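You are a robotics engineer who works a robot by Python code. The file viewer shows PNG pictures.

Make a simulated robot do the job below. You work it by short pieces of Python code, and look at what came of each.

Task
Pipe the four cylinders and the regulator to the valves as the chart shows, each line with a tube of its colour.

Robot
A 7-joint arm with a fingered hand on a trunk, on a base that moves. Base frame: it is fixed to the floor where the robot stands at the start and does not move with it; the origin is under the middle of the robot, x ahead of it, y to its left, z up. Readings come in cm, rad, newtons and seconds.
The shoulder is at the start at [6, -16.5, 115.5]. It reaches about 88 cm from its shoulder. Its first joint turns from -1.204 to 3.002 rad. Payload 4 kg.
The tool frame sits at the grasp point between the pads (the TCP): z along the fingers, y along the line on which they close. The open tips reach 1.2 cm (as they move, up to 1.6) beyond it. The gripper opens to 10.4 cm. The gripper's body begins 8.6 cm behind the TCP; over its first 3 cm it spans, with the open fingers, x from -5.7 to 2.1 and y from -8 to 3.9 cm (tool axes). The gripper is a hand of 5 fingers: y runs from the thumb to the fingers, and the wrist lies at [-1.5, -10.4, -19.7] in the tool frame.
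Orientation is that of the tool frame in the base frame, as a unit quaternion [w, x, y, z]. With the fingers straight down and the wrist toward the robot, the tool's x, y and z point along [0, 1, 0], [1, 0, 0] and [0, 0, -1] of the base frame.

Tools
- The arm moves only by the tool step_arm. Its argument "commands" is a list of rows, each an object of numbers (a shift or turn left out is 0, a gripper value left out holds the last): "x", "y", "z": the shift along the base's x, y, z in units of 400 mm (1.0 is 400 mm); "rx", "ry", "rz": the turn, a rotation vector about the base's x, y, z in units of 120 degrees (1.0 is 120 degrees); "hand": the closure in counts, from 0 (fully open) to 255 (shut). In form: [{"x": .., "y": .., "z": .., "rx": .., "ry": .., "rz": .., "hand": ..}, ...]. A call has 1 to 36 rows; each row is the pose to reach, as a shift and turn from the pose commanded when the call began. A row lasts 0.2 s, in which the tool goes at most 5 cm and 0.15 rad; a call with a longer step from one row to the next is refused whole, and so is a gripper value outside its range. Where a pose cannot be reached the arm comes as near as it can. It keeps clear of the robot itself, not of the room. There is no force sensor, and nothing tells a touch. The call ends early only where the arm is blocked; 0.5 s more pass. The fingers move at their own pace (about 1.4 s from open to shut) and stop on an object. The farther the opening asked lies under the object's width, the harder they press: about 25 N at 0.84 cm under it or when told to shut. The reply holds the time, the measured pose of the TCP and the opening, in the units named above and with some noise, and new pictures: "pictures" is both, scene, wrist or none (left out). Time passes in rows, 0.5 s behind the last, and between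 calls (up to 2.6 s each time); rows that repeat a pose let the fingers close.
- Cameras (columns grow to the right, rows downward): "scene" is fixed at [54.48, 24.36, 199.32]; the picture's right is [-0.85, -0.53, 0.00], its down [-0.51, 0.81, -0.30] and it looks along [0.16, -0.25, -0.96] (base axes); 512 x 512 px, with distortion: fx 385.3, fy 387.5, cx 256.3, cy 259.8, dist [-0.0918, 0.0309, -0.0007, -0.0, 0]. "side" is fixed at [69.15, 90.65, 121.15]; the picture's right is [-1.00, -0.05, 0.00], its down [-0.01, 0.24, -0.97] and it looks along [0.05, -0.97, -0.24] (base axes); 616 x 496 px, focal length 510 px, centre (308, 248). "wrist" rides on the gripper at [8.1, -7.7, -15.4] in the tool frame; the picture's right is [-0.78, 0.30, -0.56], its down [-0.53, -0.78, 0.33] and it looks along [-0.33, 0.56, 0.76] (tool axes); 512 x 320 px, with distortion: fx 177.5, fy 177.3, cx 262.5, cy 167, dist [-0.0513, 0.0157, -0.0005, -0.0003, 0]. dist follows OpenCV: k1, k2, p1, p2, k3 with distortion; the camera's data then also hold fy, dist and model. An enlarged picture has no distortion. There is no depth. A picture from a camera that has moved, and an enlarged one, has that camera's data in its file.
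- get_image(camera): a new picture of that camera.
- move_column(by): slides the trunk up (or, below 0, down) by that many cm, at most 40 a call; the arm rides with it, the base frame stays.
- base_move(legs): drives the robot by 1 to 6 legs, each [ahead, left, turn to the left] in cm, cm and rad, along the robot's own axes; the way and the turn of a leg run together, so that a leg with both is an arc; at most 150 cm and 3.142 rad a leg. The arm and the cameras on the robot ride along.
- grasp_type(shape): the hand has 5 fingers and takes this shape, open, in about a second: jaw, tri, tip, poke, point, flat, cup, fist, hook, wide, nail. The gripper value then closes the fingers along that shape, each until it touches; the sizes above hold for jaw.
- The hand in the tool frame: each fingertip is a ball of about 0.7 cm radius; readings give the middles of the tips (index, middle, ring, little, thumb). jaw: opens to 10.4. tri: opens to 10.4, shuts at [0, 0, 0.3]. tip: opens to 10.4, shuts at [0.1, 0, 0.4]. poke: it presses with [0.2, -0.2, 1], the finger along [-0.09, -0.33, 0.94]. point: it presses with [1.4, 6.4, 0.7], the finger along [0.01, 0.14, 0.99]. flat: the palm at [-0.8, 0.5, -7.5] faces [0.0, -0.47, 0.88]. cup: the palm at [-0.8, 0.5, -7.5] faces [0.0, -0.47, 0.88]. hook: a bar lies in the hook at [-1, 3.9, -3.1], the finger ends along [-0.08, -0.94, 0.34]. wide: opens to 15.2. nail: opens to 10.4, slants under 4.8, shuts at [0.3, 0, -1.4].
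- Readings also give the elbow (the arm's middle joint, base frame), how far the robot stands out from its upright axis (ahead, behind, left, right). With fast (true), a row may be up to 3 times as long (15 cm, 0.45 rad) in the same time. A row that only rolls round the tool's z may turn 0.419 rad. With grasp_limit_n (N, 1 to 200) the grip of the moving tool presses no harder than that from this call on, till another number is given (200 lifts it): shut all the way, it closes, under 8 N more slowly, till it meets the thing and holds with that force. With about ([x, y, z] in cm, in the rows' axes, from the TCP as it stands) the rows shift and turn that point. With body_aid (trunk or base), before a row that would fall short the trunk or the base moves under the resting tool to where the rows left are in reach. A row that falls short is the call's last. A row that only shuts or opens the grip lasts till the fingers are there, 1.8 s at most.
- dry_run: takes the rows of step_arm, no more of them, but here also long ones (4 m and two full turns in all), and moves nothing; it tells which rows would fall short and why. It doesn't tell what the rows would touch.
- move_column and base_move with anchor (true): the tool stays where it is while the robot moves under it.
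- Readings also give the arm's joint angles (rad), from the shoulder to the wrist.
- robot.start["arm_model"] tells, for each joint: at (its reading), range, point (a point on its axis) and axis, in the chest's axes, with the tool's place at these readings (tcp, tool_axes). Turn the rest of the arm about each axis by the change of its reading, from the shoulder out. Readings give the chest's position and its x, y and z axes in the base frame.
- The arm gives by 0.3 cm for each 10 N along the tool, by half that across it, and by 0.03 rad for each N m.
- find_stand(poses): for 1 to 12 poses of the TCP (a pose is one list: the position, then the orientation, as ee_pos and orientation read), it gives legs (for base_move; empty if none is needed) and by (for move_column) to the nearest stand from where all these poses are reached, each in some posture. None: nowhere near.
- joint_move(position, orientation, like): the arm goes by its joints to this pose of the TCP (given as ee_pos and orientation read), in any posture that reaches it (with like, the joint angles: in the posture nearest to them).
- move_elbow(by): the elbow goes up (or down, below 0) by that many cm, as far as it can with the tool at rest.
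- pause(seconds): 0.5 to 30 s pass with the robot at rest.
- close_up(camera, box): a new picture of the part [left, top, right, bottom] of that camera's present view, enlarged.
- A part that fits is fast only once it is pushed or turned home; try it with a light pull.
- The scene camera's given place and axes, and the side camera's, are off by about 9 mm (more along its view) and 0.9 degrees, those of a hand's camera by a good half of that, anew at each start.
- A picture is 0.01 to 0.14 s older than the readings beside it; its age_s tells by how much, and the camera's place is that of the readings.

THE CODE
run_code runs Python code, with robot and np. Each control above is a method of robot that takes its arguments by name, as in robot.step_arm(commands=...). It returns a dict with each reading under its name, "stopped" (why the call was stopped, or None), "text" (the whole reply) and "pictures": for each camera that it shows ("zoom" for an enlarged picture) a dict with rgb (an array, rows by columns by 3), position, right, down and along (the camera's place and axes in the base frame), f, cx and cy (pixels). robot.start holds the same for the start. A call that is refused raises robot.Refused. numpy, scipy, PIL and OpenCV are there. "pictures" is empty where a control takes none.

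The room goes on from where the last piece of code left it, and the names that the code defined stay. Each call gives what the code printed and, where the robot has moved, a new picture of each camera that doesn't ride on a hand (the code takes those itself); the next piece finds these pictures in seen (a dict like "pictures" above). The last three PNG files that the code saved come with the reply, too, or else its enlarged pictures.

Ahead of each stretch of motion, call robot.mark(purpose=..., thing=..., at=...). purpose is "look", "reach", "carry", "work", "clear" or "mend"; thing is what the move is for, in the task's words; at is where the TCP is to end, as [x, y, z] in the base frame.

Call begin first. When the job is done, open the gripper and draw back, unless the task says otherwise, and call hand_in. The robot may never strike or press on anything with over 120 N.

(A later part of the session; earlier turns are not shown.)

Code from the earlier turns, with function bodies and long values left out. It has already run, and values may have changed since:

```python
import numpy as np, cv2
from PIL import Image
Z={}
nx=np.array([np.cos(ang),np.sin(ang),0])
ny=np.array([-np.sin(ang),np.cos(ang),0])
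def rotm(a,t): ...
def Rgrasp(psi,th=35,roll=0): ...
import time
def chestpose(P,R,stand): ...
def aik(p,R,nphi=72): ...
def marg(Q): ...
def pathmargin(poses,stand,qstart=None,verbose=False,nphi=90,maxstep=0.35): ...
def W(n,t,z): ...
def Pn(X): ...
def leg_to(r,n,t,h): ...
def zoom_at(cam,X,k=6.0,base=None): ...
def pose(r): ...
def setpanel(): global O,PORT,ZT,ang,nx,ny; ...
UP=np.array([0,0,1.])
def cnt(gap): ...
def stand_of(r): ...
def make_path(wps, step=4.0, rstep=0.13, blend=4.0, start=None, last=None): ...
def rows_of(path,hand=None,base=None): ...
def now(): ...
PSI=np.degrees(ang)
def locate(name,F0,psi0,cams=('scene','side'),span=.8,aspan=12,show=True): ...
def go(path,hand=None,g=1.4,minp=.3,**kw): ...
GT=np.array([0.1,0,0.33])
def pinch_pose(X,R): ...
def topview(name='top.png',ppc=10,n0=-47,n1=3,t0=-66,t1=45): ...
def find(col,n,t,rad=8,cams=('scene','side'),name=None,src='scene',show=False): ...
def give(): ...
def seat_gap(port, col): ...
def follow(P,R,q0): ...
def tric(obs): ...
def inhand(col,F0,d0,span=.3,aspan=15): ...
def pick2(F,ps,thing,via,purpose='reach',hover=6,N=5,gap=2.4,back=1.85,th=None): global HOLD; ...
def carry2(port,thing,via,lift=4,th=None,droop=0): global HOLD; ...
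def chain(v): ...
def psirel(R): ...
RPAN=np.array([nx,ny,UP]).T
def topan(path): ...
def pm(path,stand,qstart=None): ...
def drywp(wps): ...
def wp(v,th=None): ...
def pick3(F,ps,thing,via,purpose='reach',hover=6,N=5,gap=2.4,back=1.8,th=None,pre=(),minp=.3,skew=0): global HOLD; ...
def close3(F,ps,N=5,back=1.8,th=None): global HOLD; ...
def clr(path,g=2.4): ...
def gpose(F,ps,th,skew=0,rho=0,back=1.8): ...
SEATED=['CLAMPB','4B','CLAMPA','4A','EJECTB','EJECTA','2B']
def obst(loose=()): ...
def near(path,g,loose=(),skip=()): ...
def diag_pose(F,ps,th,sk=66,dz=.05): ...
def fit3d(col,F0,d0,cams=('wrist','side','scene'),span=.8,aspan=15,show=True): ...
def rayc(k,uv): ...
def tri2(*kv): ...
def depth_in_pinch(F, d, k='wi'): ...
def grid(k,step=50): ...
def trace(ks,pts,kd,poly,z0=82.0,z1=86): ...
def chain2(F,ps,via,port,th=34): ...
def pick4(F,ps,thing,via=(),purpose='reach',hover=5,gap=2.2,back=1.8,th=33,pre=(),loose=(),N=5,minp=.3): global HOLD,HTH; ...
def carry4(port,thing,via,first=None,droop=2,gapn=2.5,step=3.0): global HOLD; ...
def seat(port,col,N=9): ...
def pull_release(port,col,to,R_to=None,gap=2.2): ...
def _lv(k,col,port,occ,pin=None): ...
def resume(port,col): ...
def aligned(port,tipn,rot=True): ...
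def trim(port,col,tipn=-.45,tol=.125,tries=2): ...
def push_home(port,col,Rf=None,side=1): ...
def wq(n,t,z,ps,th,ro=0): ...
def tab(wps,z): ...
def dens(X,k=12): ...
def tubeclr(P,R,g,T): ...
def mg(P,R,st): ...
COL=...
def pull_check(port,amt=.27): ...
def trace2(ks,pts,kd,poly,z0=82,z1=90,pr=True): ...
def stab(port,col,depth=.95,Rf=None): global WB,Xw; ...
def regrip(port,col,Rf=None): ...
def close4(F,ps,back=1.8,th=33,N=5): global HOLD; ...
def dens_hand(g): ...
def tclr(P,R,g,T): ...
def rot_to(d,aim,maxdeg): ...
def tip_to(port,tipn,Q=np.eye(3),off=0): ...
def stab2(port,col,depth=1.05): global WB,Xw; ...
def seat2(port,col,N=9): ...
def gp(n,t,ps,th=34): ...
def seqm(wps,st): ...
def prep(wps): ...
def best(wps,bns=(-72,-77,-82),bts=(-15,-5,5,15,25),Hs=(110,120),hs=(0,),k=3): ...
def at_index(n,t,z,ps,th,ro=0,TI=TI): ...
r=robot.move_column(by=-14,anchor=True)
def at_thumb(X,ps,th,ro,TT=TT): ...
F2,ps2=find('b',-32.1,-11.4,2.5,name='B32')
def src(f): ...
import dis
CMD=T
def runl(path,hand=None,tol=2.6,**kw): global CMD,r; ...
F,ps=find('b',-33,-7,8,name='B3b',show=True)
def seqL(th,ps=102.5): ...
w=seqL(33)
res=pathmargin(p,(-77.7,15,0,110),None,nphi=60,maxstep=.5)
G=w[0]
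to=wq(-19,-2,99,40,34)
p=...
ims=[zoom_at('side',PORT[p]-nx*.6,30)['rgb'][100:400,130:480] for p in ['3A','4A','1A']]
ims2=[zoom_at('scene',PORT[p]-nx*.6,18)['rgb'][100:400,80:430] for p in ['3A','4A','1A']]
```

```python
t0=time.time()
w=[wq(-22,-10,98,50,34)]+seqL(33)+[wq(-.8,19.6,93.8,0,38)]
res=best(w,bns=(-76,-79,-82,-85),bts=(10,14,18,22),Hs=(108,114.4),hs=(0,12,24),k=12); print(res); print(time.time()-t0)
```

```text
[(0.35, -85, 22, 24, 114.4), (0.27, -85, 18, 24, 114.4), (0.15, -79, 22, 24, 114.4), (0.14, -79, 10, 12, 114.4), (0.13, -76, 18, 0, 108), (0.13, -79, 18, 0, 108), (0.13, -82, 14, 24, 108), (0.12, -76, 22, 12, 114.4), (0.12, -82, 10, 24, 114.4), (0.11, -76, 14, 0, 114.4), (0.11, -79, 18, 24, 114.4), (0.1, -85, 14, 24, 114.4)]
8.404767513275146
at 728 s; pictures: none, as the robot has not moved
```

```python
t0=time.time()
res=best(w,bns=(-82,-85,-88,-91),bts=(18,22,26,30),Hs=(108,114.4),hs=(18,26,34,42),k=14); print(res); print(time.time()-t0)
```

```text
[(0.36, -88, 22, 34, 114.4), (0.36, -88, 18, 34, 114.4), (0.35, -91, 26, 34, 114.4), (0.33, -82, 26, 18, 114.4), (0.33, -88, 30, 34, 114.4), (0.32, -88, 30, 26, 114.4), (0.31, -85, 26, 18, 114.4), (0.31, -85, 22, 34, 114.4), (0.3, -85, 18, 26, 114.4), (0.29, -82, 26, 26, 114.4), (0.29, -85, 26, 34, 114.4), (0.29, -85, 26, 26, 114.4), (0.29, -91, 30, 42, 114.4), (0.29, -91, 26, 42, 114.4)]
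10.036253452301025
at 728 s; pictures: none, as the robot has not moved
```

```python
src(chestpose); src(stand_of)
w2=[CMD,wq(-29,-8,92,85,33),(G[0]+UP*4,G[1])]+seqL(33)+[wq(-.8,19.6,93.8,0,38)]
for st in [(-82,26,18,114.4),(-83,25,20,114.4),(-85,23,24,114.4),(-85,26,22,114.4),(-84,26,20,117)]:
    p=topan(make_path(w2[1:],start=w2[0],step=6,rstep=.17)); res=pathmargin(p,st,None,nphi=90,maxstep=.45); print(st,res[0][0]); 
print(res[0][1][::3])
```

```text
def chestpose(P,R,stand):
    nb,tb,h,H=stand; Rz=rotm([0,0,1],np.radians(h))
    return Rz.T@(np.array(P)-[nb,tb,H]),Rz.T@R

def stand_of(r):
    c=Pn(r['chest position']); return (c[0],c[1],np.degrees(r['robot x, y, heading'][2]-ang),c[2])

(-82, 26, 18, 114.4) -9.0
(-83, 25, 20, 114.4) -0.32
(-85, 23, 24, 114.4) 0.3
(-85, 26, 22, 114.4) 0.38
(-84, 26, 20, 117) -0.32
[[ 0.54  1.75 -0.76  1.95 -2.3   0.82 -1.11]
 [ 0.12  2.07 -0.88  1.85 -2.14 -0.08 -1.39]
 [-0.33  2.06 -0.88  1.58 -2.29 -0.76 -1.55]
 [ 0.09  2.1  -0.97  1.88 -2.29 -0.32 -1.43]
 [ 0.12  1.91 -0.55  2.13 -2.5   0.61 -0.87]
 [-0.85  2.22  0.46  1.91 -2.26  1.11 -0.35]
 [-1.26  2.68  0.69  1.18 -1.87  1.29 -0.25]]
at 728 s; pictures: none, as the robot has not moved
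```

```python
def drystand(wps,st,anchor=True,step=9,rstep=.3):
    s0=stand_of(r); A=rotm([0,0,1],np.radians(s0[2]-st[2])); c0=W(s0[0],s0[1],s0[3]); c1=W(st[0],st[1],st[3])
    f=lambda p:(c0+A@(p[0]-c1),A@p[1])
    L=[f(p) for p in ([CMD] if anchor else [])+list(wps)]
    return robot.dry_run(commands=rows_of(L,None))['text'].split('fingertips')[0].strip()[:260]
for st in [(-85,26,22,114.4),(-85,23,24,114.4),(-88,22,34,114.4),(-82,26,18,114.4),(-76,15.5,0,114.4),(-77.7,15,0,110),(-77.7,18,0,108),(-77.7,20,0,109),(-77.8,26.7,0,114.4),(-77.8,26.7,0,108)]:
    print(st,drystand(w2[1:],st))
```

```text
(-85, 26, 22, 114.4) every row is in reach
(-85, 23, 24, 114.4) every row is in reach
(-88, 22, 34, 114.4) every row is in reach
(-82, 26, 18, 114.4) every row is in reach
(-76, 15.5, 0, 114.4) would fall short: row 4 (row 4: joint 7 at its end (1 is at the shoulder); short by 0.9 cm and 0.017 rad; another posture of the arm reaches the last pose; with body_aid the robot looks for a place from which the rows are in reach)
(-77.7, 15, 0, 110) every row is in reach
(-77.7, 18, 0, 108) every row is in reach
(-77.7, 20, 0, 109) would fall short: row 4 (row 4: joint 7 at its end (1 is at the shoulder); short by 2.8 cm and 0.0 rad; another posture of the arm reaches the last pose; with body_aid the robot looks for a place from which the rows are in reach)
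(-77.8, 26.7, 0, 114.4) would fall short: row 3, 4, 5, 6 (row 3: joint 7 at its end (1 is at the shoulder); short by 5.4 cm and 0.262 rad; another posture of the arm reaches the last pose; with body_aid the robot looks for a place from which the rows are in reach)
(-77.8, 26.7, 0, 108) would fall short: row 3, 4, 5 (row 3: joint 7 at its end (1 is at the shoulder); short by 2.4 cm and 0.105 rad; another posture of the arm reaches the last pose; with body_aid the robot looks for a place from which the rows are in reach)
at 728 s; pictures: scene, side
```

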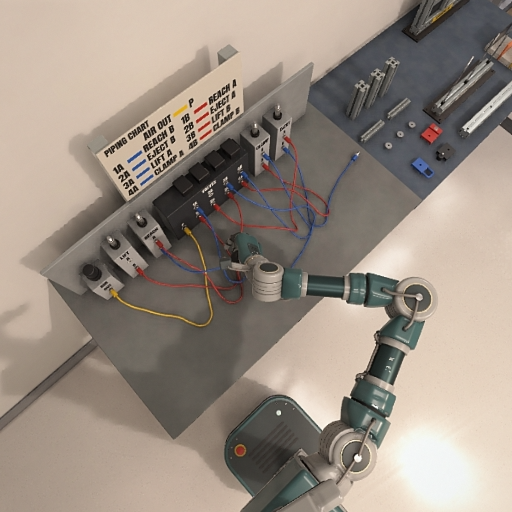

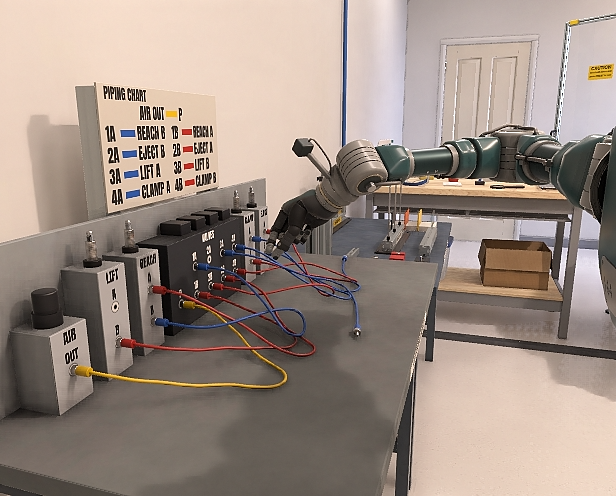

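```python
def wfull(th,ps,dn=0):
    G=gp(-33.55,-7.34,ps,th)
    return [wq(-29,-8,92,85,th),(G[0]+UP*4,G[1])]+seqL(th,ps)+[wq(-.5,20,93.8,0,42),wq(-8,19,98,0,36)]
for st in [(-85,26,22,114.4),(-85,23,24,114.4),(-83,25,20,114.4),(-82,26,18,114.4),(-81,23,14,114.4),(-77.7,16.5,0,109),(-79,17,0,107)]:
    out=[]
    for th,ps,d in [(34,102.5,(0,0)),(37,110,(0,0)),(34,105,(1.5,1.5)),(34,105,(-1.5,-1.5)),(34,105,(-1.5,1.5)),(34,105,(1.5,-1.5))]:
        t=drystand(wfull(th,ps),(st[0]+d[0],st[1]+d[1],st[2],st[3])); out.append('ok' if t.startswith('every') else t[18:60])
    print(st,out)
```

```text
(-85, 26, 22, 114.4) ['ok', 'row 8, 9, 10, 11, 12 (row 8: joint 2, 7 at', 'ok', 'ok', 'row 3, 4, 5, 6 (row 3: joint 7 at its end ', 'ok']
(-85, 23, 24, 114.4) ['ok', 'ok', 'ok', 'ok', 'ok', 'ok']
(-83, 25, 20, 114.4) ['ok', 'ok', 'ok', 'ok', 'ok', 'ok']
(-82, 26, 18, 114.4) ['ok', 'ok', 'ok', 'ok', 'row 3, 4, 5, 6 (row 3: joint 7 at its end ', 'ok']
(-81, 23, 14, 114.4) ['ok', 'ok', 'ok', 'row 3, 4, 5, 6 (row 3: joint 7 at its end ', 'row 7, 8, 9, 10, 11, 12 (row 7: joint 2, 7', 'ok']
(-77.7, 16.5, 0, 109) ['ok', 'row 3, 4, 5 (row 3: joint 7 at its end (1 ', 'row 4 (row 4: joint 7 at its end (1 is at ', 'row 11 (row 11: joint 2 at its end (1 is a', 'row 4 (row 4: joint 7 at its end (1 is at ', 'ok']
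(-79, 17, 0, 107) ['ok', 'row 4, 5 (row 4: joint 7 at its end (1 is ', 'row 4 (row 4: joint 7 at its end (1 is at ', 'row 10, 11 (row 10: joint 2 at its end (1 ', 'row 4 (row 4: joint 7 at its end (1 is at ', 'ok']
at 728 s; pictures: scene, side
```

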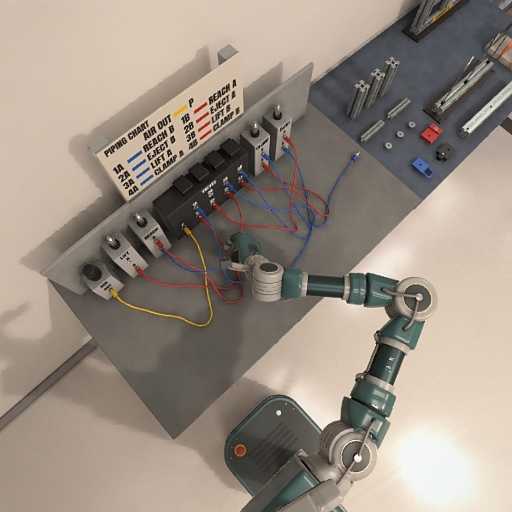

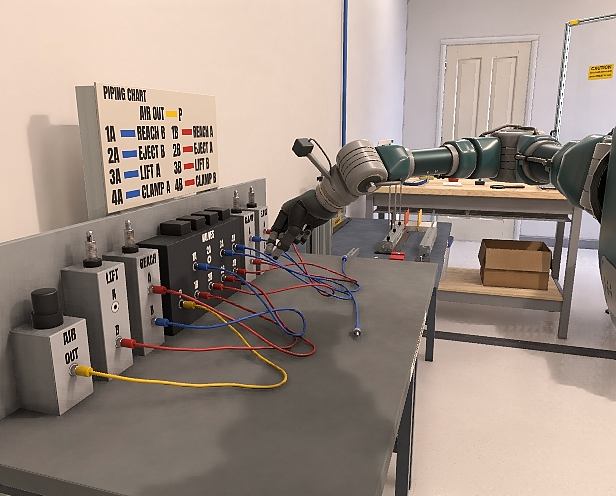

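```python
robot.mark(purpose='reach',thing='free plug of the blue 3A tube',at=G[0].round(1).tolist())
r=robot.base_move(legs=[leg_to(r,-84,24,22)],anchor=True); CMD=pose(r); print(r['stopped'],stand_of(r),Pn(CMD[0]),r['joint angles'],r['elbow'])
print(drywp(wfull(34,102.5))[:200])
F,ps=find('b',-33.5,-7.3,5,name='B3b',show=True)
import dis,types
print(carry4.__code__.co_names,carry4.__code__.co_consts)
```

```text
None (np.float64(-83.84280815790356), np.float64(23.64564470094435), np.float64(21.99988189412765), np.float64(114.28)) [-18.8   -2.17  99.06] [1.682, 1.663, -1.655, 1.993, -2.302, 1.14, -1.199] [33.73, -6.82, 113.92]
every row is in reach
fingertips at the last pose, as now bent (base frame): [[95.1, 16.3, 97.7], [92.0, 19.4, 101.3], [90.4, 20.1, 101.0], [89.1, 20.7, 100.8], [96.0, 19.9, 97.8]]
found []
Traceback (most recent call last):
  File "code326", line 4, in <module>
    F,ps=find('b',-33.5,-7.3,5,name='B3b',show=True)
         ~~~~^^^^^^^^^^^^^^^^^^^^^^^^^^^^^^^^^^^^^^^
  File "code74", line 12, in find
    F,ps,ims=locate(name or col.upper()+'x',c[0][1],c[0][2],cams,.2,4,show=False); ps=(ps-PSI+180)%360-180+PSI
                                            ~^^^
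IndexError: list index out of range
at 731 s; pictures: scene, side, 2051_zoom.png
```

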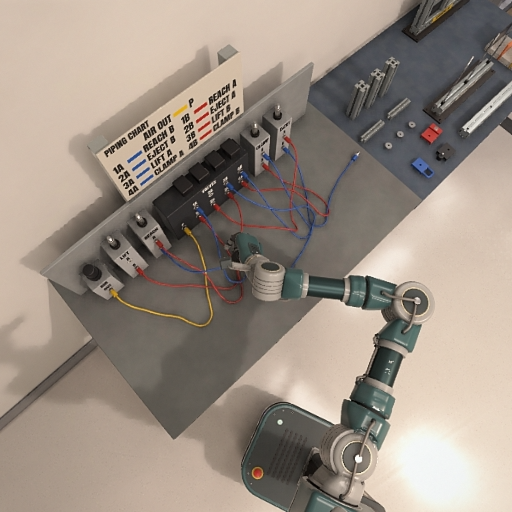

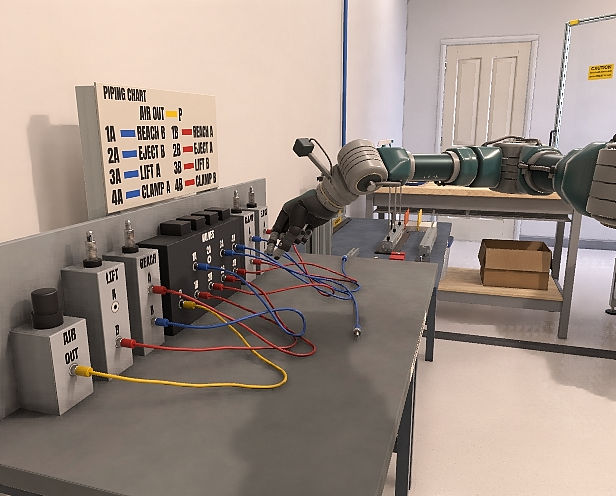

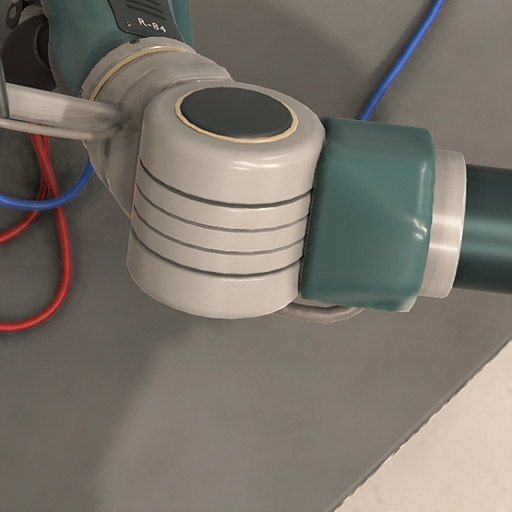

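```python
print(Pn(F),ps-PSI)
F2,ps2,ims=locate('tmp',F,ps,('side',),.2,4,show=False); print(Pn(F2),ps2-PSI)
print([ (i.opname[:4],i.argrepr) if i.opname.startswith(('POP_JUMP','STORE')) else i.argrepr for i in dis.get_instructions(carry4) if i.argrepr])
```

```text
[-33.55  -7.34  82.64] 120.06709257304469
Traceback (most recent call last):
  File "code327", line 2, in <module>
    F2,ps2,ims=locate('tmp',F,ps,('side',),.2,4,show=False); print(Pn(F2),ps2-PSI)
               ~~~~~~^^^^^^^^^^^^^^^^^^^^^^^^^^^^^^^^^^^^^^
  File "code40", line 6, in locate
    k={'scene':'sl','side':'dl','wrist':'wl'}[c]; Z[k]=zoom_at(c,F0,6 if c!='wrist' else 4); views.append(mkview(k,col))
                                                                                                          ~~~~~~^^^^^^^
  File "code27", line 2, in mkview
    R,o=cal(Z[k],camof(k)); return View(Z[k],col,R,o,occ)
                                   ~~~~^^^^^^^^^^^^^^^^^^
  File "code19", line 4, in _init
    ch={'r':(r_-g_-10)/110,'b':(b_-r_+8)/100,'y':((r_+g_)/2-b_-10)/130}[col]
       ~~~~~~~~~~~~~~~~~~~~~~~~~~~~~~~~~~~~~~~~~~~~~~~~~~~~~~~~~~~~~~~~^^^^^
KeyError: 't'
at 731 s; pictures: 2053_zoom.png
```

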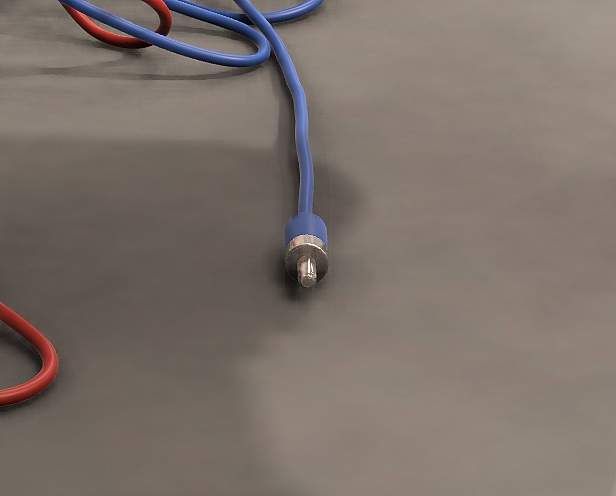

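```python
ps=PSI+102.53
F2,ps2,ims=locate('B3s',F,ps,('side',),.2,4,show=False); print(Pn(F2),ps2-PSI)
print(' '.join([ i.argrepr for i in dis.get_instructions(carry4) if i.argrepr]))
```

```text
B3s [-33.55  -7.35  82.64] psi 103.0 score 0.4
[-33.55  -7.35  82.64] 103.03704569859778
droop to L1 rotm + NULL (0, 1, 0) np radians + NULL|self droop Qd GT Qd HOLD 0 GT - @ + Qd HOLD 1 @ HOLD port_pose + NULL port, gapn HOLD HTH droop - Pp, Rp robot mark + NULL|self 'carry' thing, Pp nx gapn * + round + NULL|self 1 tolist + NULL|self ('purpose', 'thing', 'at') first to L2 CMD 0 UP 4 * + CMD 1 via v to L4 v wp + NULL v HTH to L3 v + Pp nx 2.8 * - Rp Pp nx 0.4 * - Rp + wps make_path + NULL wps, step 0.125 3.5 ('step', 'rstep', 'blend') Pp, Rp + path near + NULL path 1.3 go + NULL path 5 ('grasp_limit_n',) time sleep + NULL|self 0.25 r 'fingertips' t print + NULL 'tips' t 0 t 4 t 0 1 t 4 1 - 1.9 bool(<) to L5 RuntimeError + NULL 'lost' None v
at 731 s; pictures: 2054_zoom.png
```

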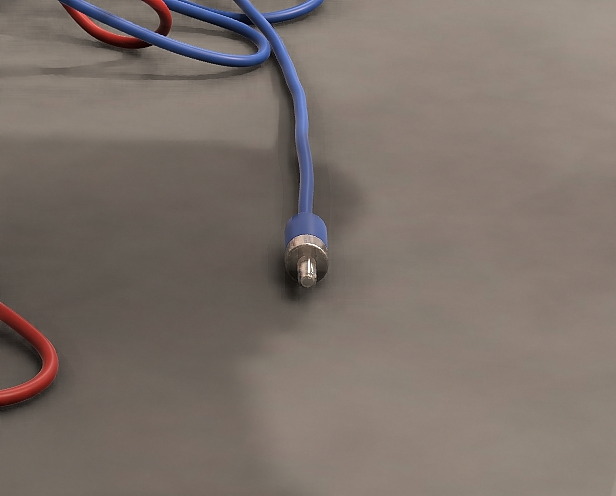

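```python
good=pick4(F,ps,'free plug of the blue 3A tube',pre=[wq(-29,-8,93,85,35)],th=35,back=1.75,gap=2.2); print(good,r['joint angles'],r['elbow'])
print(drywp([(CMD[0]+UP*4,CMD[1]),wq(-31,-4,95,85,35),wq(-22,8,100,45,35),wq(-10,17,97,8,33),wq(-5.5,19,93.6,0,31),wq(-1,19.6,93.6,0,40)])[:100])
```

```text
near: {}
clear: panel [16.7, 1.0, 0.0] bench [1.0, 1.0, 13.0]
t 736.4 TCP(n,t,z) [-33.32  -9.44  83.07] gap 2.53 q [-0.236, 1.977, -0.955, 1.58, -2.382, -0.777, -1.569] elb [-57. -17. 126.] H 114.21 stopped None | err [-0.23 -0.07  0.17] [ 0.15  0.08 -0.15]
at grip: along 0.14 left 0.26 yaw 0.3 score 0.42
closed [0.08, 1.25, 0.26] [0.18, -1.27, 0.21] z err 0.09
True [-0.229, 1.979, -0.967, 1.587, -2.375, -0.778, -1.58] [38.81, -3.8, 125.39]
every row is in reach
fingertips at the last pose, as now bent (base frame): [[102.2, 15.6, 93.4], [
at 737 s; pictures: scene, side, l.png
```

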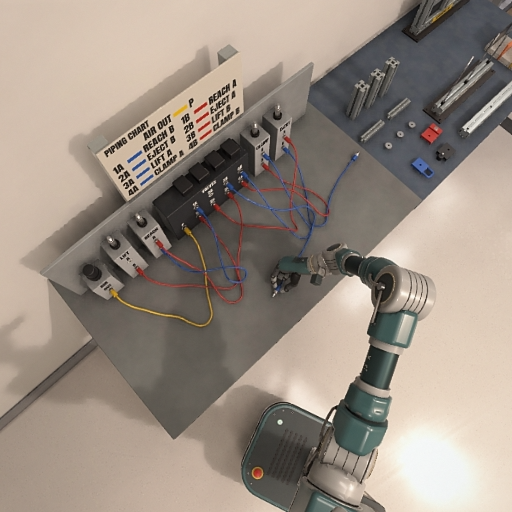

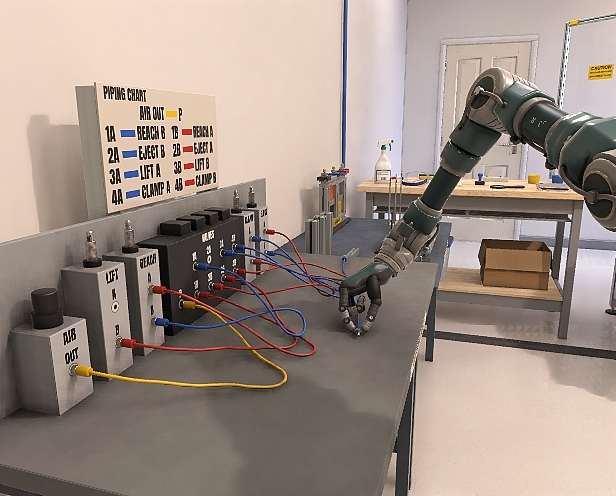

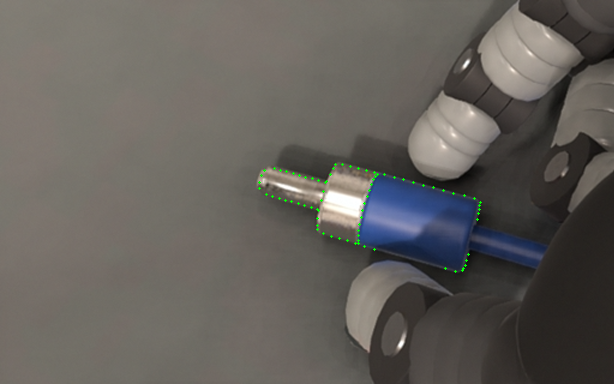

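```python
carry4('LIFTA','blue plug to LIFT A',via=[(-31,-3,94,88),(-21,8,99,52),(-11,16.5,97,14)],droop=4,step=3.2)
ok=seat2('LIFTA','b'); print(ok,r['joint angles'])
```

```text
near: {}
clear: panel [3.3, 18.0, 20.0] bench [2.2, 1.0, 0.0]
t 742.3 TCP(n,t,z) [-4.46 18.64 93.8 ] gap 1.09 q [1.361, 0.555, -1.286, 1.054, -2.627, 1.791, -0.663] elb [-39.   7. 109.] H 114.36 stopped None | err [ 0.03 -0.18 -0.14] [-0.19 -0.1   0.23]
tips [0.12, 1.08, 0.4] [0.1, -1.29, 0.3]
LIFTA tip [-1.    0.25  0.39] yaw 5.8 pitch 13.8 | pinch back 1.88 up 0.36 | match [0.83, 0.9] [-0.01 -0.1   0.05] fit [0.36 0.32 0.31]
LIFTA tip [-0.53 -0.3   0.44] yaw -0.3 pitch 12.0 | pinch back 2.03 up 0.41 | match [0.64, 0.92] [-0.07  0.01 -0.  ] fit [0.07 0.07 0.07]
743.4
False [1.457, 0.482, -1.396, 0.864, -2.477, 1.785, -0.716]
at 743 s; pictures: scene, side, a.png
```

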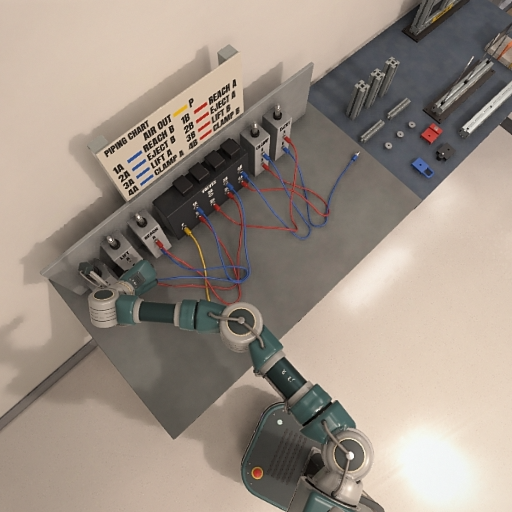

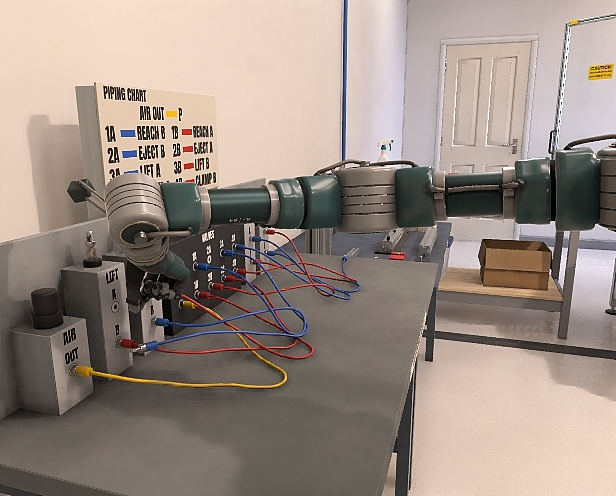

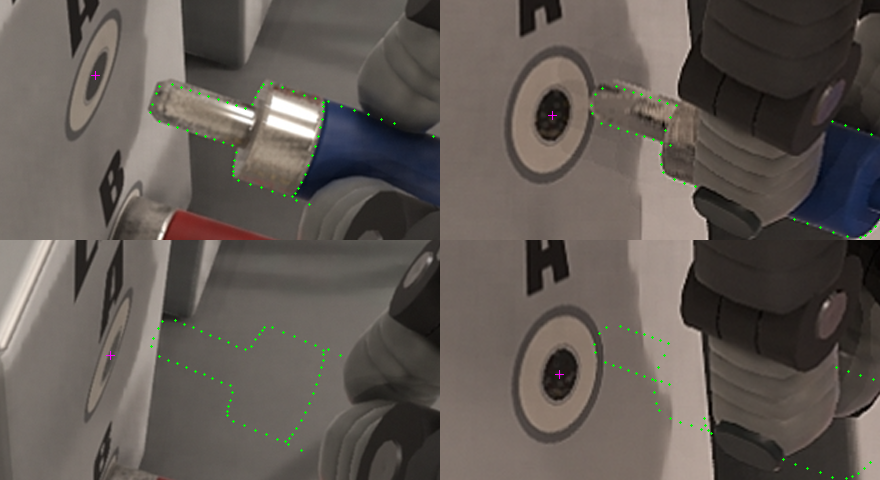

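```python
a=zoom_at('side',W(-8,17,87),5)['rgb']; c=robot.get_image(camera='wrist')['pictures']['wrist']['rgb']
b=zoom_at('wrist',W(-7,18,87),2.5)['rgb']
Image.fromarray(a).save('a.png'); Image.fromarray(b).save('b.png'); topview(); print(r['fingertips'])
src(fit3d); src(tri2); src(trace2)
```

```text
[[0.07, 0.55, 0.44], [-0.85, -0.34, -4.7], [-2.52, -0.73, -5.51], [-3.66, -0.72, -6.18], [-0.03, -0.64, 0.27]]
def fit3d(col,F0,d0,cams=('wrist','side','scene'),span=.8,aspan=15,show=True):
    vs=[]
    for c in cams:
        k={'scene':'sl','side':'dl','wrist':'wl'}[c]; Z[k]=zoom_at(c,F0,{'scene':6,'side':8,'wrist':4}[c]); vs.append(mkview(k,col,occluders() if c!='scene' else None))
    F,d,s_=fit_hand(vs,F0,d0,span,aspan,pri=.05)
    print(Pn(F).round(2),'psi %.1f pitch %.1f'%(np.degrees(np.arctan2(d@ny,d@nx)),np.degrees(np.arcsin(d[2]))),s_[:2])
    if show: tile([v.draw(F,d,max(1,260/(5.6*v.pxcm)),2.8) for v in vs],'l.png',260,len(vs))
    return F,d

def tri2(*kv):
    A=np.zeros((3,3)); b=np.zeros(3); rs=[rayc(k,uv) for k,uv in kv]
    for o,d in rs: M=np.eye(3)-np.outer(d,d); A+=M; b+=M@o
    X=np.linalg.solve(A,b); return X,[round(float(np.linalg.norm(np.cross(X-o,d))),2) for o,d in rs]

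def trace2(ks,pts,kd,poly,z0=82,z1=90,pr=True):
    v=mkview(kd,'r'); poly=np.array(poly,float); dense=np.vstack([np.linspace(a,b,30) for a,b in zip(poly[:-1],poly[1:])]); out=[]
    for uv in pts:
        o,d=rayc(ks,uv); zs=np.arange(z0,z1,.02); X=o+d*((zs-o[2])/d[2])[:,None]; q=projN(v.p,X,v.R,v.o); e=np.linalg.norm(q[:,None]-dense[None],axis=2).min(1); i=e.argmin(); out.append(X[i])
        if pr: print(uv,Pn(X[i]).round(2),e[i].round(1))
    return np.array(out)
at 743 s; pictures: a.png, b.png, top.png
```

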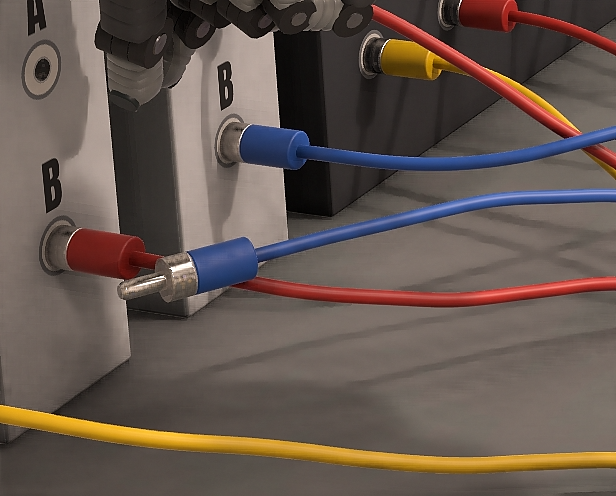

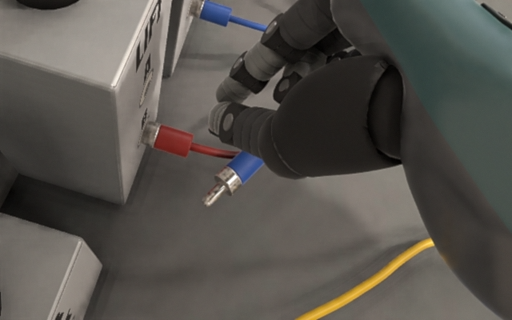

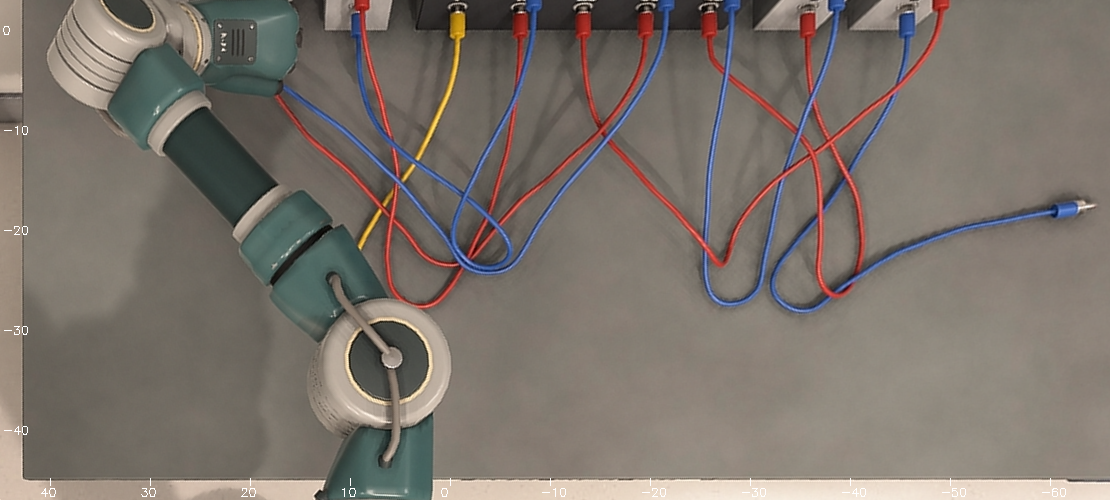

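```python
Z['dA']=zoom_at('side',W(-8,17,87),5); Z['wA']=zoom_at('wrist',W(-7,18,87),2.5)
Xt,e1=tri2(('dA',(120,291)),('wA',(207,202))); Xc,e2=tri2(('dA',(163,280)),('wA',(222,185)))
print(Pn(Xt),e1,Pn(Xc),e2)
d=(Xt-Xc)/np.linalg.norm(Xt-Xc)
F,d=fit3d('b',Xc,d,cams=('wrist','side'),span=.5,aspan=15)
RT=trace2('wA',[(195,148),(210,152),(225,154),(236,154)],'dA',[(135,258),(165,265),(240,285),(300,292),(440,301),(520,291)],z0=84,z1=89)
```

```text
[-4.4  21.7  87.78] [0.04, 0.04] [-5.03 20.55 87.69] [0.03, 0.03]
[-5.03 20.5  87.67] psi 59.7 pitch 1.9 [np.float64(0.665), np.float64(0.665)]
(195, 148) [-3.01 18.97 87.48] 0.1
(210, 152) [-3.91 18.9  87.36] 0.3
(225, 154) [-4.81 18.66 87.1 ] 0.3
(236, 154) [-5.47 18.39 86.86] 0.6
at 743 s; pictures: l.png
```

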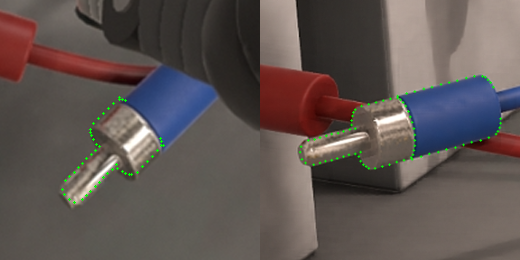

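```python
RTp=np.vstack([W(-2.8,18.96,87.5),RT[1:],W(-6.4,18.0,86.6),W(-8,17.3,86.1),W(-11.2,15.6,85.6),W(-14,12.3,85.6)])
BT=np.array([F-2.8*d,F-6*d+UP*.2,W(-11,12,88.6),W(-16,6.5,89.3)])
RA=np.array([W(-2.8,9.5,93.5),W(-8,8.6,92.3),W(-12,7.2,90.3),W(-16,6.2,88)])
psb=np.degrees(np.arctan2(d@ny,d@nx))
def rolled(th,ro,back=1.85,low=.08,dps=0):
    R=Rgrasp(PSI+psb+dps,th,ro); u=np.cross(d,-R[:,1]); u*=np.sign(u[2]); u/=np.linalg.norm(u)
    return pinch_pose(F-back*d-u*low,R),u
for th in (32,36):
  for ro in (-15,-22,-30,-38):
    (P,R),u=rolled(th,ro)
    print(th,ro,'red open',tclr(P,R,2.2,RTp),'closed',tclr(P,R,1.15,RTp)[0],'blue',tclr(P,R,2.2,BT)[0],'RA',tclr(P,R,2.2,RA)[0],clr([(P,R)],2.2),drywp([(P+u*5,R),(P,R)])[:60].replace('\n',' '))
print(GT, Pn(CMD[0]))
```

```text
32 -15 red open (0.13, 0, [0.3, 1.3, 1.3]) closed -0.1 blue 0.37 RA 2.38 clear: panel [3.1, 1.0, 0.0] bench [5.3, 5.0, 0.0] every row is in reach fingertips at the last pose, as now be
32 -22 red open (0.27, 0, [0.2, 1.2, 1.4]) closed 0.03 blue 0.32 RA 2.79 clear: panel [3.3, 1.0, 0.0] bench [4.9, 5.0, 0.0] would fall short: row 2 (row 2: joint 3, 5 at its end (1 is 
32 -30 red open (0.45, 0, [0.2, 1.0, 1.5]) closed 0.18 blue 0.27 RA 3.25 clear: panel [3.6, 1.0, 0.0] bench [4.4, 5.0, 0.0] would fall short: row 1, 2 (row 1: joint 3, 5 at its end (1 
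32 -38 red open (0.63, 0, [0.1, 0.9, 1.6]) closed 0.33 blue 0.23 RA 3.64 clear: panel [3.9, 1.0, 0.0] bench [3.9, 5.0, 0.0] would fall short: row 1, 2 (row 1: joint 3, 5 at its end (1 
36 -15 red open (0.13, 0, [0.3, 1.3, 1.3]) closed -0.1 blue -0.01 RA 2.05 clear: panel [3.1, 1.0, 0.0] bench [5.3, 5.0, 0.0] every row is in reach fingertips at the last pose, as now be
36 -22 red open (0.27, 0, [0.2, 1.2, 1.4]) closed 0.03 blue -0.07 RA 2.4 clear: panel [3.3, 1.0, 0.0] bench [4.8, 5.0, 0.0] would fall short: row 1, 2 (row 1: joint 3, 5 at its end (1 
36 -30 red open (0.45, 0, [0.1, 1.0, 1.5]) closed 0.18 blue -0.13 RA 2.8 clear: panel [3.6, 1.0, 0.0] bench [4.4, 5.0, 0.0] would fall short: row 1, 2 (row 1: joint 3, 5 at its end (1 
36 -38 red open (0.63, 0, [-0.0, 0.9, 1.6]) closed 0.33 blue -0.18 RA 3.18 clear: panel [3.9, 1.0, 0.0] bench [3.9, 5.0, 0.0] would fall short: row 1, 2 (row 1: joint 3, 5 at its end (1 
[0.1  0.   0.33] [-4.04 18.82 93.99]
at 743 s; pictures: scene, side
```

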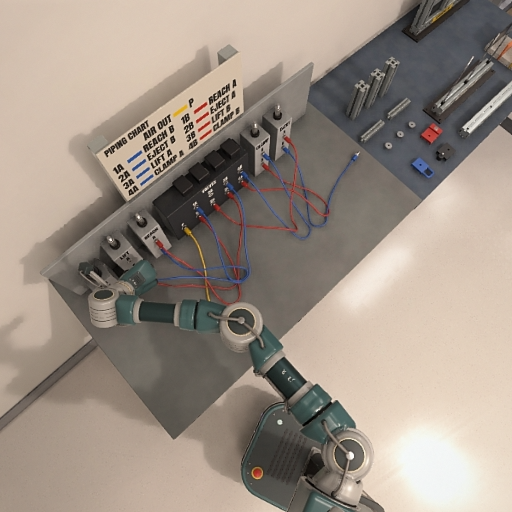

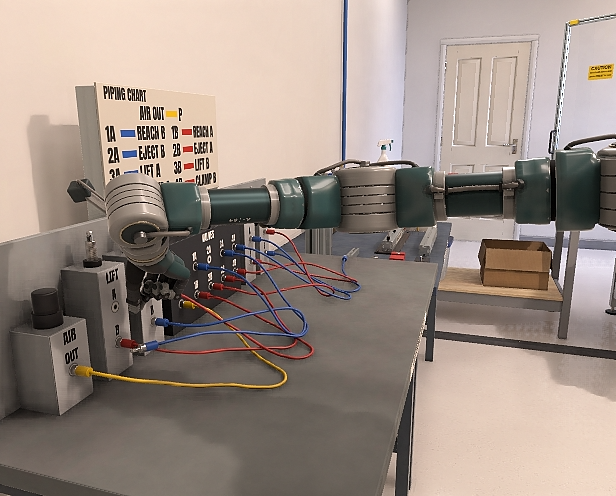

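```python
s0=stand_of(r); print(s0)
def wre(th,ro,dps=0):
    (P,R),u=rolled(th,ro,dps=dps); return [(P+u*4.5,R),(P,R),(P+u*2,R),wq(-6.5,19,93,20,31,-5),wq(-4.5,19,93.6,0,32),wq(-.5,20,93.8,0,42)]
for H in (100,104,108,120,126):
    print(H,[drystand(wre(32,ro),(s0[0],s0[1],s0[2],H))[:55] for ro in (-22,-28,-34)])
print(best([CMD]+wre(32,-30),bns=(-72,-77,-84),bts=(10,17,24,31),Hs=(104,114.4),hs=(0,22),k=10))
print(tclr(*rolled(32,-28)[0],2.2,BT))
```

```text
(np.float64(-83.7347254471571), np.float64(23.975065598335046), np.float64(21.99988189412765), np.float64(114.24))
100 ['every row is in reach', 'every row is in reach', 'every row is in reach']
104 ['every row is in reach', 'every row is in reach', 'would fall short: row 3, 4 (row 3: joint 3, 5 at its en']
108 ['every row is in reach', 'would fall short: row 3 (row 3: joint 3, 5 at its end (', 'would fall short: row 2, 3, 4 (row 2: joint 3, 5 at its']
120 ['would fall short: row 2, 3, 4 (row 2: joint 3, 5 at its', 'would fall short: row 2, 3, 4 (row 2: joint 3, 5 at its', 'would fall short: row 2, 3, 4, 5 (row 2: joint 3, 5 at ']
126 ['would fall short: row 2, 3, 4 (row 2: joint 3, 5 at its', 'would fall short: row 2, 3, 4, 5 (row 2: joint 3, 5 at ', 'would fall short: row 2, 3, 4, 5 (row 2: joint 3, 5 at ']
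[(0.22, -77, 17, 0, 104), (0.21, -72, 17, 0, 104), (0.2, -72, 10, 22, 104), (0.19, -77, 10, 22, 104), (0.12, -72, 10, 0, 104), (0.11, -72, 10, 0, 114.4), (0.1, -77, 24, 0, 104), (0.1, -84, 17, 22, 104), (0.08, -72, 24, 0, 104), (0.08, -72, 17, 22, 104)]
(0.28, 13, [-5.0, -0.2, -3.8])
at 743 s; pictures: scene, side
```

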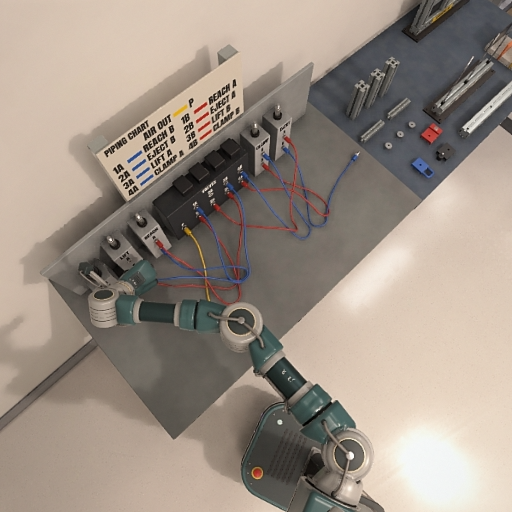

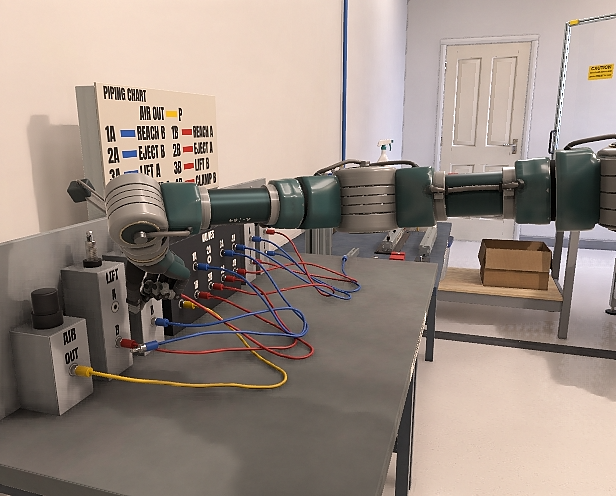

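```python
def rolled2(th,ro,back=1.85,low=.08,dps=0):
    R=Rgrasp(PSI+psb+dps,th,ro); u=np.cross(d,-R[:,1]); u*=np.sign(u[2]); u/=np.linalg.norm(u)
    return pinch_pose(F-back*d-u*low,R),u
for th in (28,32):
 for dps in (0,-8,-15):
  for ro in (-15,-20,-25):
    (P,R),u=rolled2(th,ro,dps=dps,back=1.85)
    print(th,dps,ro,'red open',tclr(P,R,2.2,RTp)[0],'closed',tclr(P,R,1.15,RTp)[0],'blue',tclr(P,R,2.2,BT)[:2],[drystand([(P+u*4,R),(P,R)],(s0[0],s0[1],s0[2],H))[:5] for H in (114.2,110,106)])
(P,R),u=rolled2(30,-25,dps=-8)
for H in (114.2,110,106,102):
    p,Rc=chestpose(Pn(P),RPAN.T@R,s0[:3]+(H,)); Q,E=aik(p,Rc); m=marg(Q); k=(m>0)&(Q[:,5]>0)&(Q[:,2]<0.5)
    print(H,'elbow z range',(E[k,2]+H).min().round(1) if k.any() else None,(E[k,2]+H).max().round(1) if k.any() else None,'best',m[k].max().round(2) if k.any() else None, (E[k][m[k].argmax()][2]+H).round(1) if k.any() else None)
```

```text
28 0 -15 red open 0.13 closed -0.1 blue (0.78, 13) ['every', 'every', 'every']
28 0 -20 red open 0.23 closed -0.01 blue (0.74, 13) ['every', 'every', 'every']
28 0 -25 red open 0.34 closed 0.08 blue (0.71, 13) ['every', 'every', 'every']
28 -8 -15 red open 0.28 closed -0.02 blue (0.93, 13) ['every', 'every', 'every']
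28 -8 -20 red open 0.37 closed 0.07 blue (0.98, 13) ['every', 'every', 'every']
28 -8 -25 red open 0.46 closed 0.15 blue (1.03, 0) ['every', 'every', 'every']
28 -15 -15 red open 0.4 closed 0.05 blue (0.76, 10) ['every', 'every', 'every']
28 -15 -20 red open 0.48 closed 0.13 blue (0.86, 10) ['every', 'every', 'every']
28 -15 -25 red open 0.57 closed 0.22 blue (0.93, 0) ['every', 'every', 'every']
32 0 -15 red open 0.13 closed -0.1 blue (0.37, 13) ['every', 'every', 'every']
32 0 -20 red open 0.23 closed -0.01 blue (0.33, 13) ['would', 'every', 'every']
32 0 -25 red open 0.34 closed 0.08 blue (0.3, 13) ['would', 'would', 'every']
32 -8 -15 red open 0.28 closed -0.02 blue (0.5, 13) ['every', 'every', 'every']
32 -8 -20 red open 0.37 closed 0.07 blue (0.55, 13) ['every', 'every', 'every']
32 -8 -25 red open 0.46 closed 0.15 blue (0.61, 13) ['every', 'every', 'every']
32 -15 -15 red open 0.4 closed 0.05 blue (0.33, 10) ['every', 'every', 'every']
32 -15 -20 red open 0.48 closed 0.13 blue (0.43, 10) ['every', 'every', 'every']
32 -15 -25 red open 0.57 closed 0.22 blue (0.53, 10) ['every', 'every', 'every']
114.2 elbow z range 85.2 119.2 best 0.26 86.3
110 elbow z range 82.0 121.6 best 0.25 83.3
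106 elbow z range 79.3 120.3 best 0.25 80.7
102 elbow z range 77.0 118.7 best 0.26 78.4
at 743 s; pictures: scene, side
```

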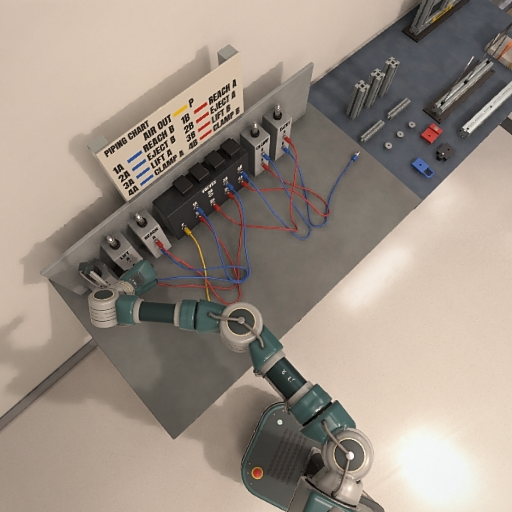

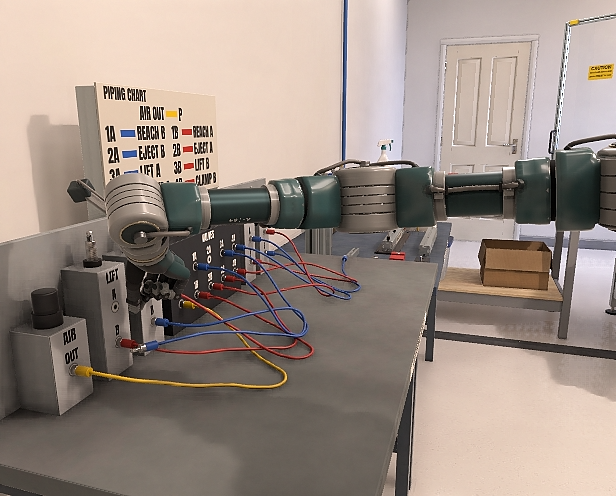

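```python
def elbs(P,R,st,nphi=40):
    p,Rc=chestpose(Pn(P),RPAN.T@R,st); Q,E=aik(p,Rc,nphi); m=marg(Q); k=np.where((m>-.15)&(Q[:,5]>0)&(Q[:,2]<0.5)&(Q[:,2]>-2.8))[0]
    Ew=E@rotm([0,0,1],np.radians(st[2])).T+[st[0],st[1],st[3]]
    for i in k[np.argsort(-Ew[k,2])]: print('   ',Ew[i].round(0),m[i].round(2),Q[i].round(2))
for th,ro,dps in [(30,-22,-10),(30,-15,-12)]:
    (P,R),u=rolled2(th,ro,dps=dps); print(th,ro,dps); elbs(P,R,s0)
print(r['joint angles'],Pn(r['elbow']))
```

```text
30 -22 -10
    [-40.   6. 124.] -0.06 [-1.18  2.62  0.33  1.54 -2.61  0.95 -0.18]
    [-40.   4. 122.] -0.1 [ 1.92  0.62 -2.67  1.54 -2.65  1.   -0.29]
    [-40.   4. 122.] -0.07 [-1.22  2.53  0.47  1.54 -2.65  1.   -0.29]
    [-40.   1. 120.] 0.05 [ 1.85  0.71 -2.51  1.54 -2.7   1.05 -0.41]
    [-40.  -1. 117.] 0.11 [ 1.75  0.79 -2.33  1.54 -2.75  1.1  -0.53]
    [-41.  -3. 114.] 0.05 [ 1.63  0.85 -2.13  1.54 -2.81  1.14 -0.64]
    [-42.  -4. 111.] -0.01 [ 1.48  0.9  -1.89  1.54 -2.87  1.17 -0.76]
    [-43.  -5. 108.] -0.08 [ 1.31  0.92 -1.64  1.54 -2.94  1.2  -0.88]
    [-44.  -5. 105.] -0.15 [ 1.13  0.91 -1.39  1.54 -3.01  1.22 -1.  ]
    [-48.  -1.  93.] -0.14 [ 0.63  0.67 -0.56  1.54  3.    1.21 -1.48]
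    [-50.   1.  91.] -0.07 [ 0.57  0.58 -0.41  1.54  2.93  1.2  -1.59]
    [-51.   3.  89.] -0.0 [ 0.53  0.48 -0.27  1.54  2.87  1.17 -1.71]
    [-52.   6.  87.] 0.06 [ 0.51  0.37 -0.15  1.54  2.8   1.13 -1.83]
    [-55.  22.  87.] 0.25 [ 0.58 -0.15  0.43  1.54  2.56  0.88 -2.42]
    [-53.   9.  86.] 0.12 [ 0.5   0.26 -0.03  1.54  2.75  1.09 -1.95]
    [-55.  19.  86.] 0.26 [ 0.54 -0.05  0.32  1.54  2.6   0.94 -2.3 ]
    [-54.  13.  86.] 0.17 [ 0.5   0.16  0.09  1.54  2.69  1.05 -2.06]
    [-54.  16.  86.] 0.22 [ 0.52  0.05  0.2   1.54  2.64  1.   -2.18]
30 -15 -12
    [-40.   6. 125.] -0.06 [-1.14  2.62  0.32  1.52 -2.47  0.83 -0.22]
    [-40.   4. 123.] -0.12 [ 1.95  0.62 -2.68  1.52 -2.5   0.9  -0.34]
    [-40.   4. 123.] -0.04 [-1.19  2.53  0.46  1.52 -2.5   0.9  -0.34]
    [-40.   1. 121.] 0.04 [ 1.89  0.71 -2.52  1.52 -2.55  0.96 -0.45]
    [-41.  -1. 118.] 0.22 [ 1.79  0.79 -2.34  1.52 -2.6   1.02 -0.56]
    [-41.  -3. 116.] 0.21 [ 1.67  0.85 -2.14  1.52 -2.65  1.08 -0.67]
    [-42.  -4. 113.] 0.15 [ 1.53  0.9  -1.91  1.52 -2.71  1.13 -0.78]
    [-42.  -5. 109.] 0.08 [ 1.36  0.92 -1.66  1.52 -2.78  1.17 -0.9 ]
    [-43.  -5. 106.] 0.01 [ 1.19  0.92 -1.4   1.52 -2.85  1.21 -1.01]
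    [-44.  -5. 103.] -0.06 [ 1.02  0.89 -1.16  1.52 -2.92  1.24 -1.12]
    [-45.  -4. 100.] -0.13 [ 0.88  0.83 -0.94  1.52 -2.99  1.26 -1.24]
    [-49.   4.  90.] -0.12 [ 0.58  0.49 -0.28  1.52  2.98  1.25 -1.7 ]
    [-50.   6.  88.] -0.05 [ 0.56  0.38 -0.15  1.52  2.91  1.23 -1.82]
    [-54.  22.  88.] 0.27 [ 0.63 -0.13  0.44  1.52  2.59  1.02 -2.38]
    [-51.   9.  87.] 0.02 [ 0.55  0.28 -0.03  1.52  2.84  1.2  -1.93]
    [-53.  19.  87.] 0.22 [ 0.59 -0.03  0.32  1.52  2.64  1.07 -2.27]
    [-52.  13.  87.] 0.09 [ 0.55  0.18  0.09  1.52  2.77  1.17 -2.04]
    [-53.  16.  87.] 0.16 [ 0.57  0.07  0.2   1.52  2.7   1.12 -2.16]
[1.457, 0.482, -1.396, 0.864, -2.477, 1.785, -0.716] [-38.4    9.51 111.19]
at 743 s; pictures: none, as the robot has not moved
```

```python
(Pg,Rg),u=rolled2(30,-21,dps=-11,back=1.85,low=.08)
robot.mark(purpose='mend',thing='blue plug that slipped onto the LIFT B tube',at=Pg.round(1).tolist())
path=make_path([(W(-7,20,93.5),Rgrasp(PSI+28,32,-10)),(Pg+u*3,Rg),(Pg+u*.8,Rg)],step=3,rstep=.135,blend=2.5)+[(Pg+u*.3,Rg),(Pg,Rg)]
near(path,2.2); print(min(tclr(P,R,2.2,RA)[0] for P,R in path),min(tclr(P,R,2.2,BT)[0] for P,R in path),min(tclr(P,R,2.2,RTp)[0] for P,R in path))
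go(path,cnt(2.2),2.2); time.sleep(.2)
F1,d1=fit3d('b',F,d,cams=('wrist','side'),span=.4,aspan=8)
Pm=now(); C=Pm[0]+Pm[1]@GT; print('pinch rel: back %.2f'%((F1-C)@d1),'y %.2f'%((F1-1.85*d1-C)@Rg[:,1]),'low %.2f'%((F1-C)@u-((F1-C)@d1)*(d1@u)),r['fingertips'][0],r['fingertips'][4])
```

```text
near: {'LIFTBtube': (0.0, 4, 10), 'LIFTB': (1.3, 0, 11)}
3.94 0.75 0.43
clear: panel [1.5, 18.0, 0.0] bench [5.0, 5.0, 11.0]
t 746.1 TCP(n,t,z) [-6.22 18.68 87.74] gap 2.1 q [1.447, 0.899, -1.826, 1.552, -2.864, 1.201, -0.801] elb [-42.  -4. 111.] H 114.02 stopped None | err [-0.08 -0.06 -0.02] [-0.01  0.09  0.26]
[-5.01 20.45 87.65] psi 59.0 pitch 2.0 [np.float64(0.622), np.float64(0.622)]
pinch rel: back 1.96 y -0.10 low 0.14 [0.03, 1.78, 0.3] [0.06, -1.95, 0.33]
at 746 s; pictures: scene, side, l.png
```

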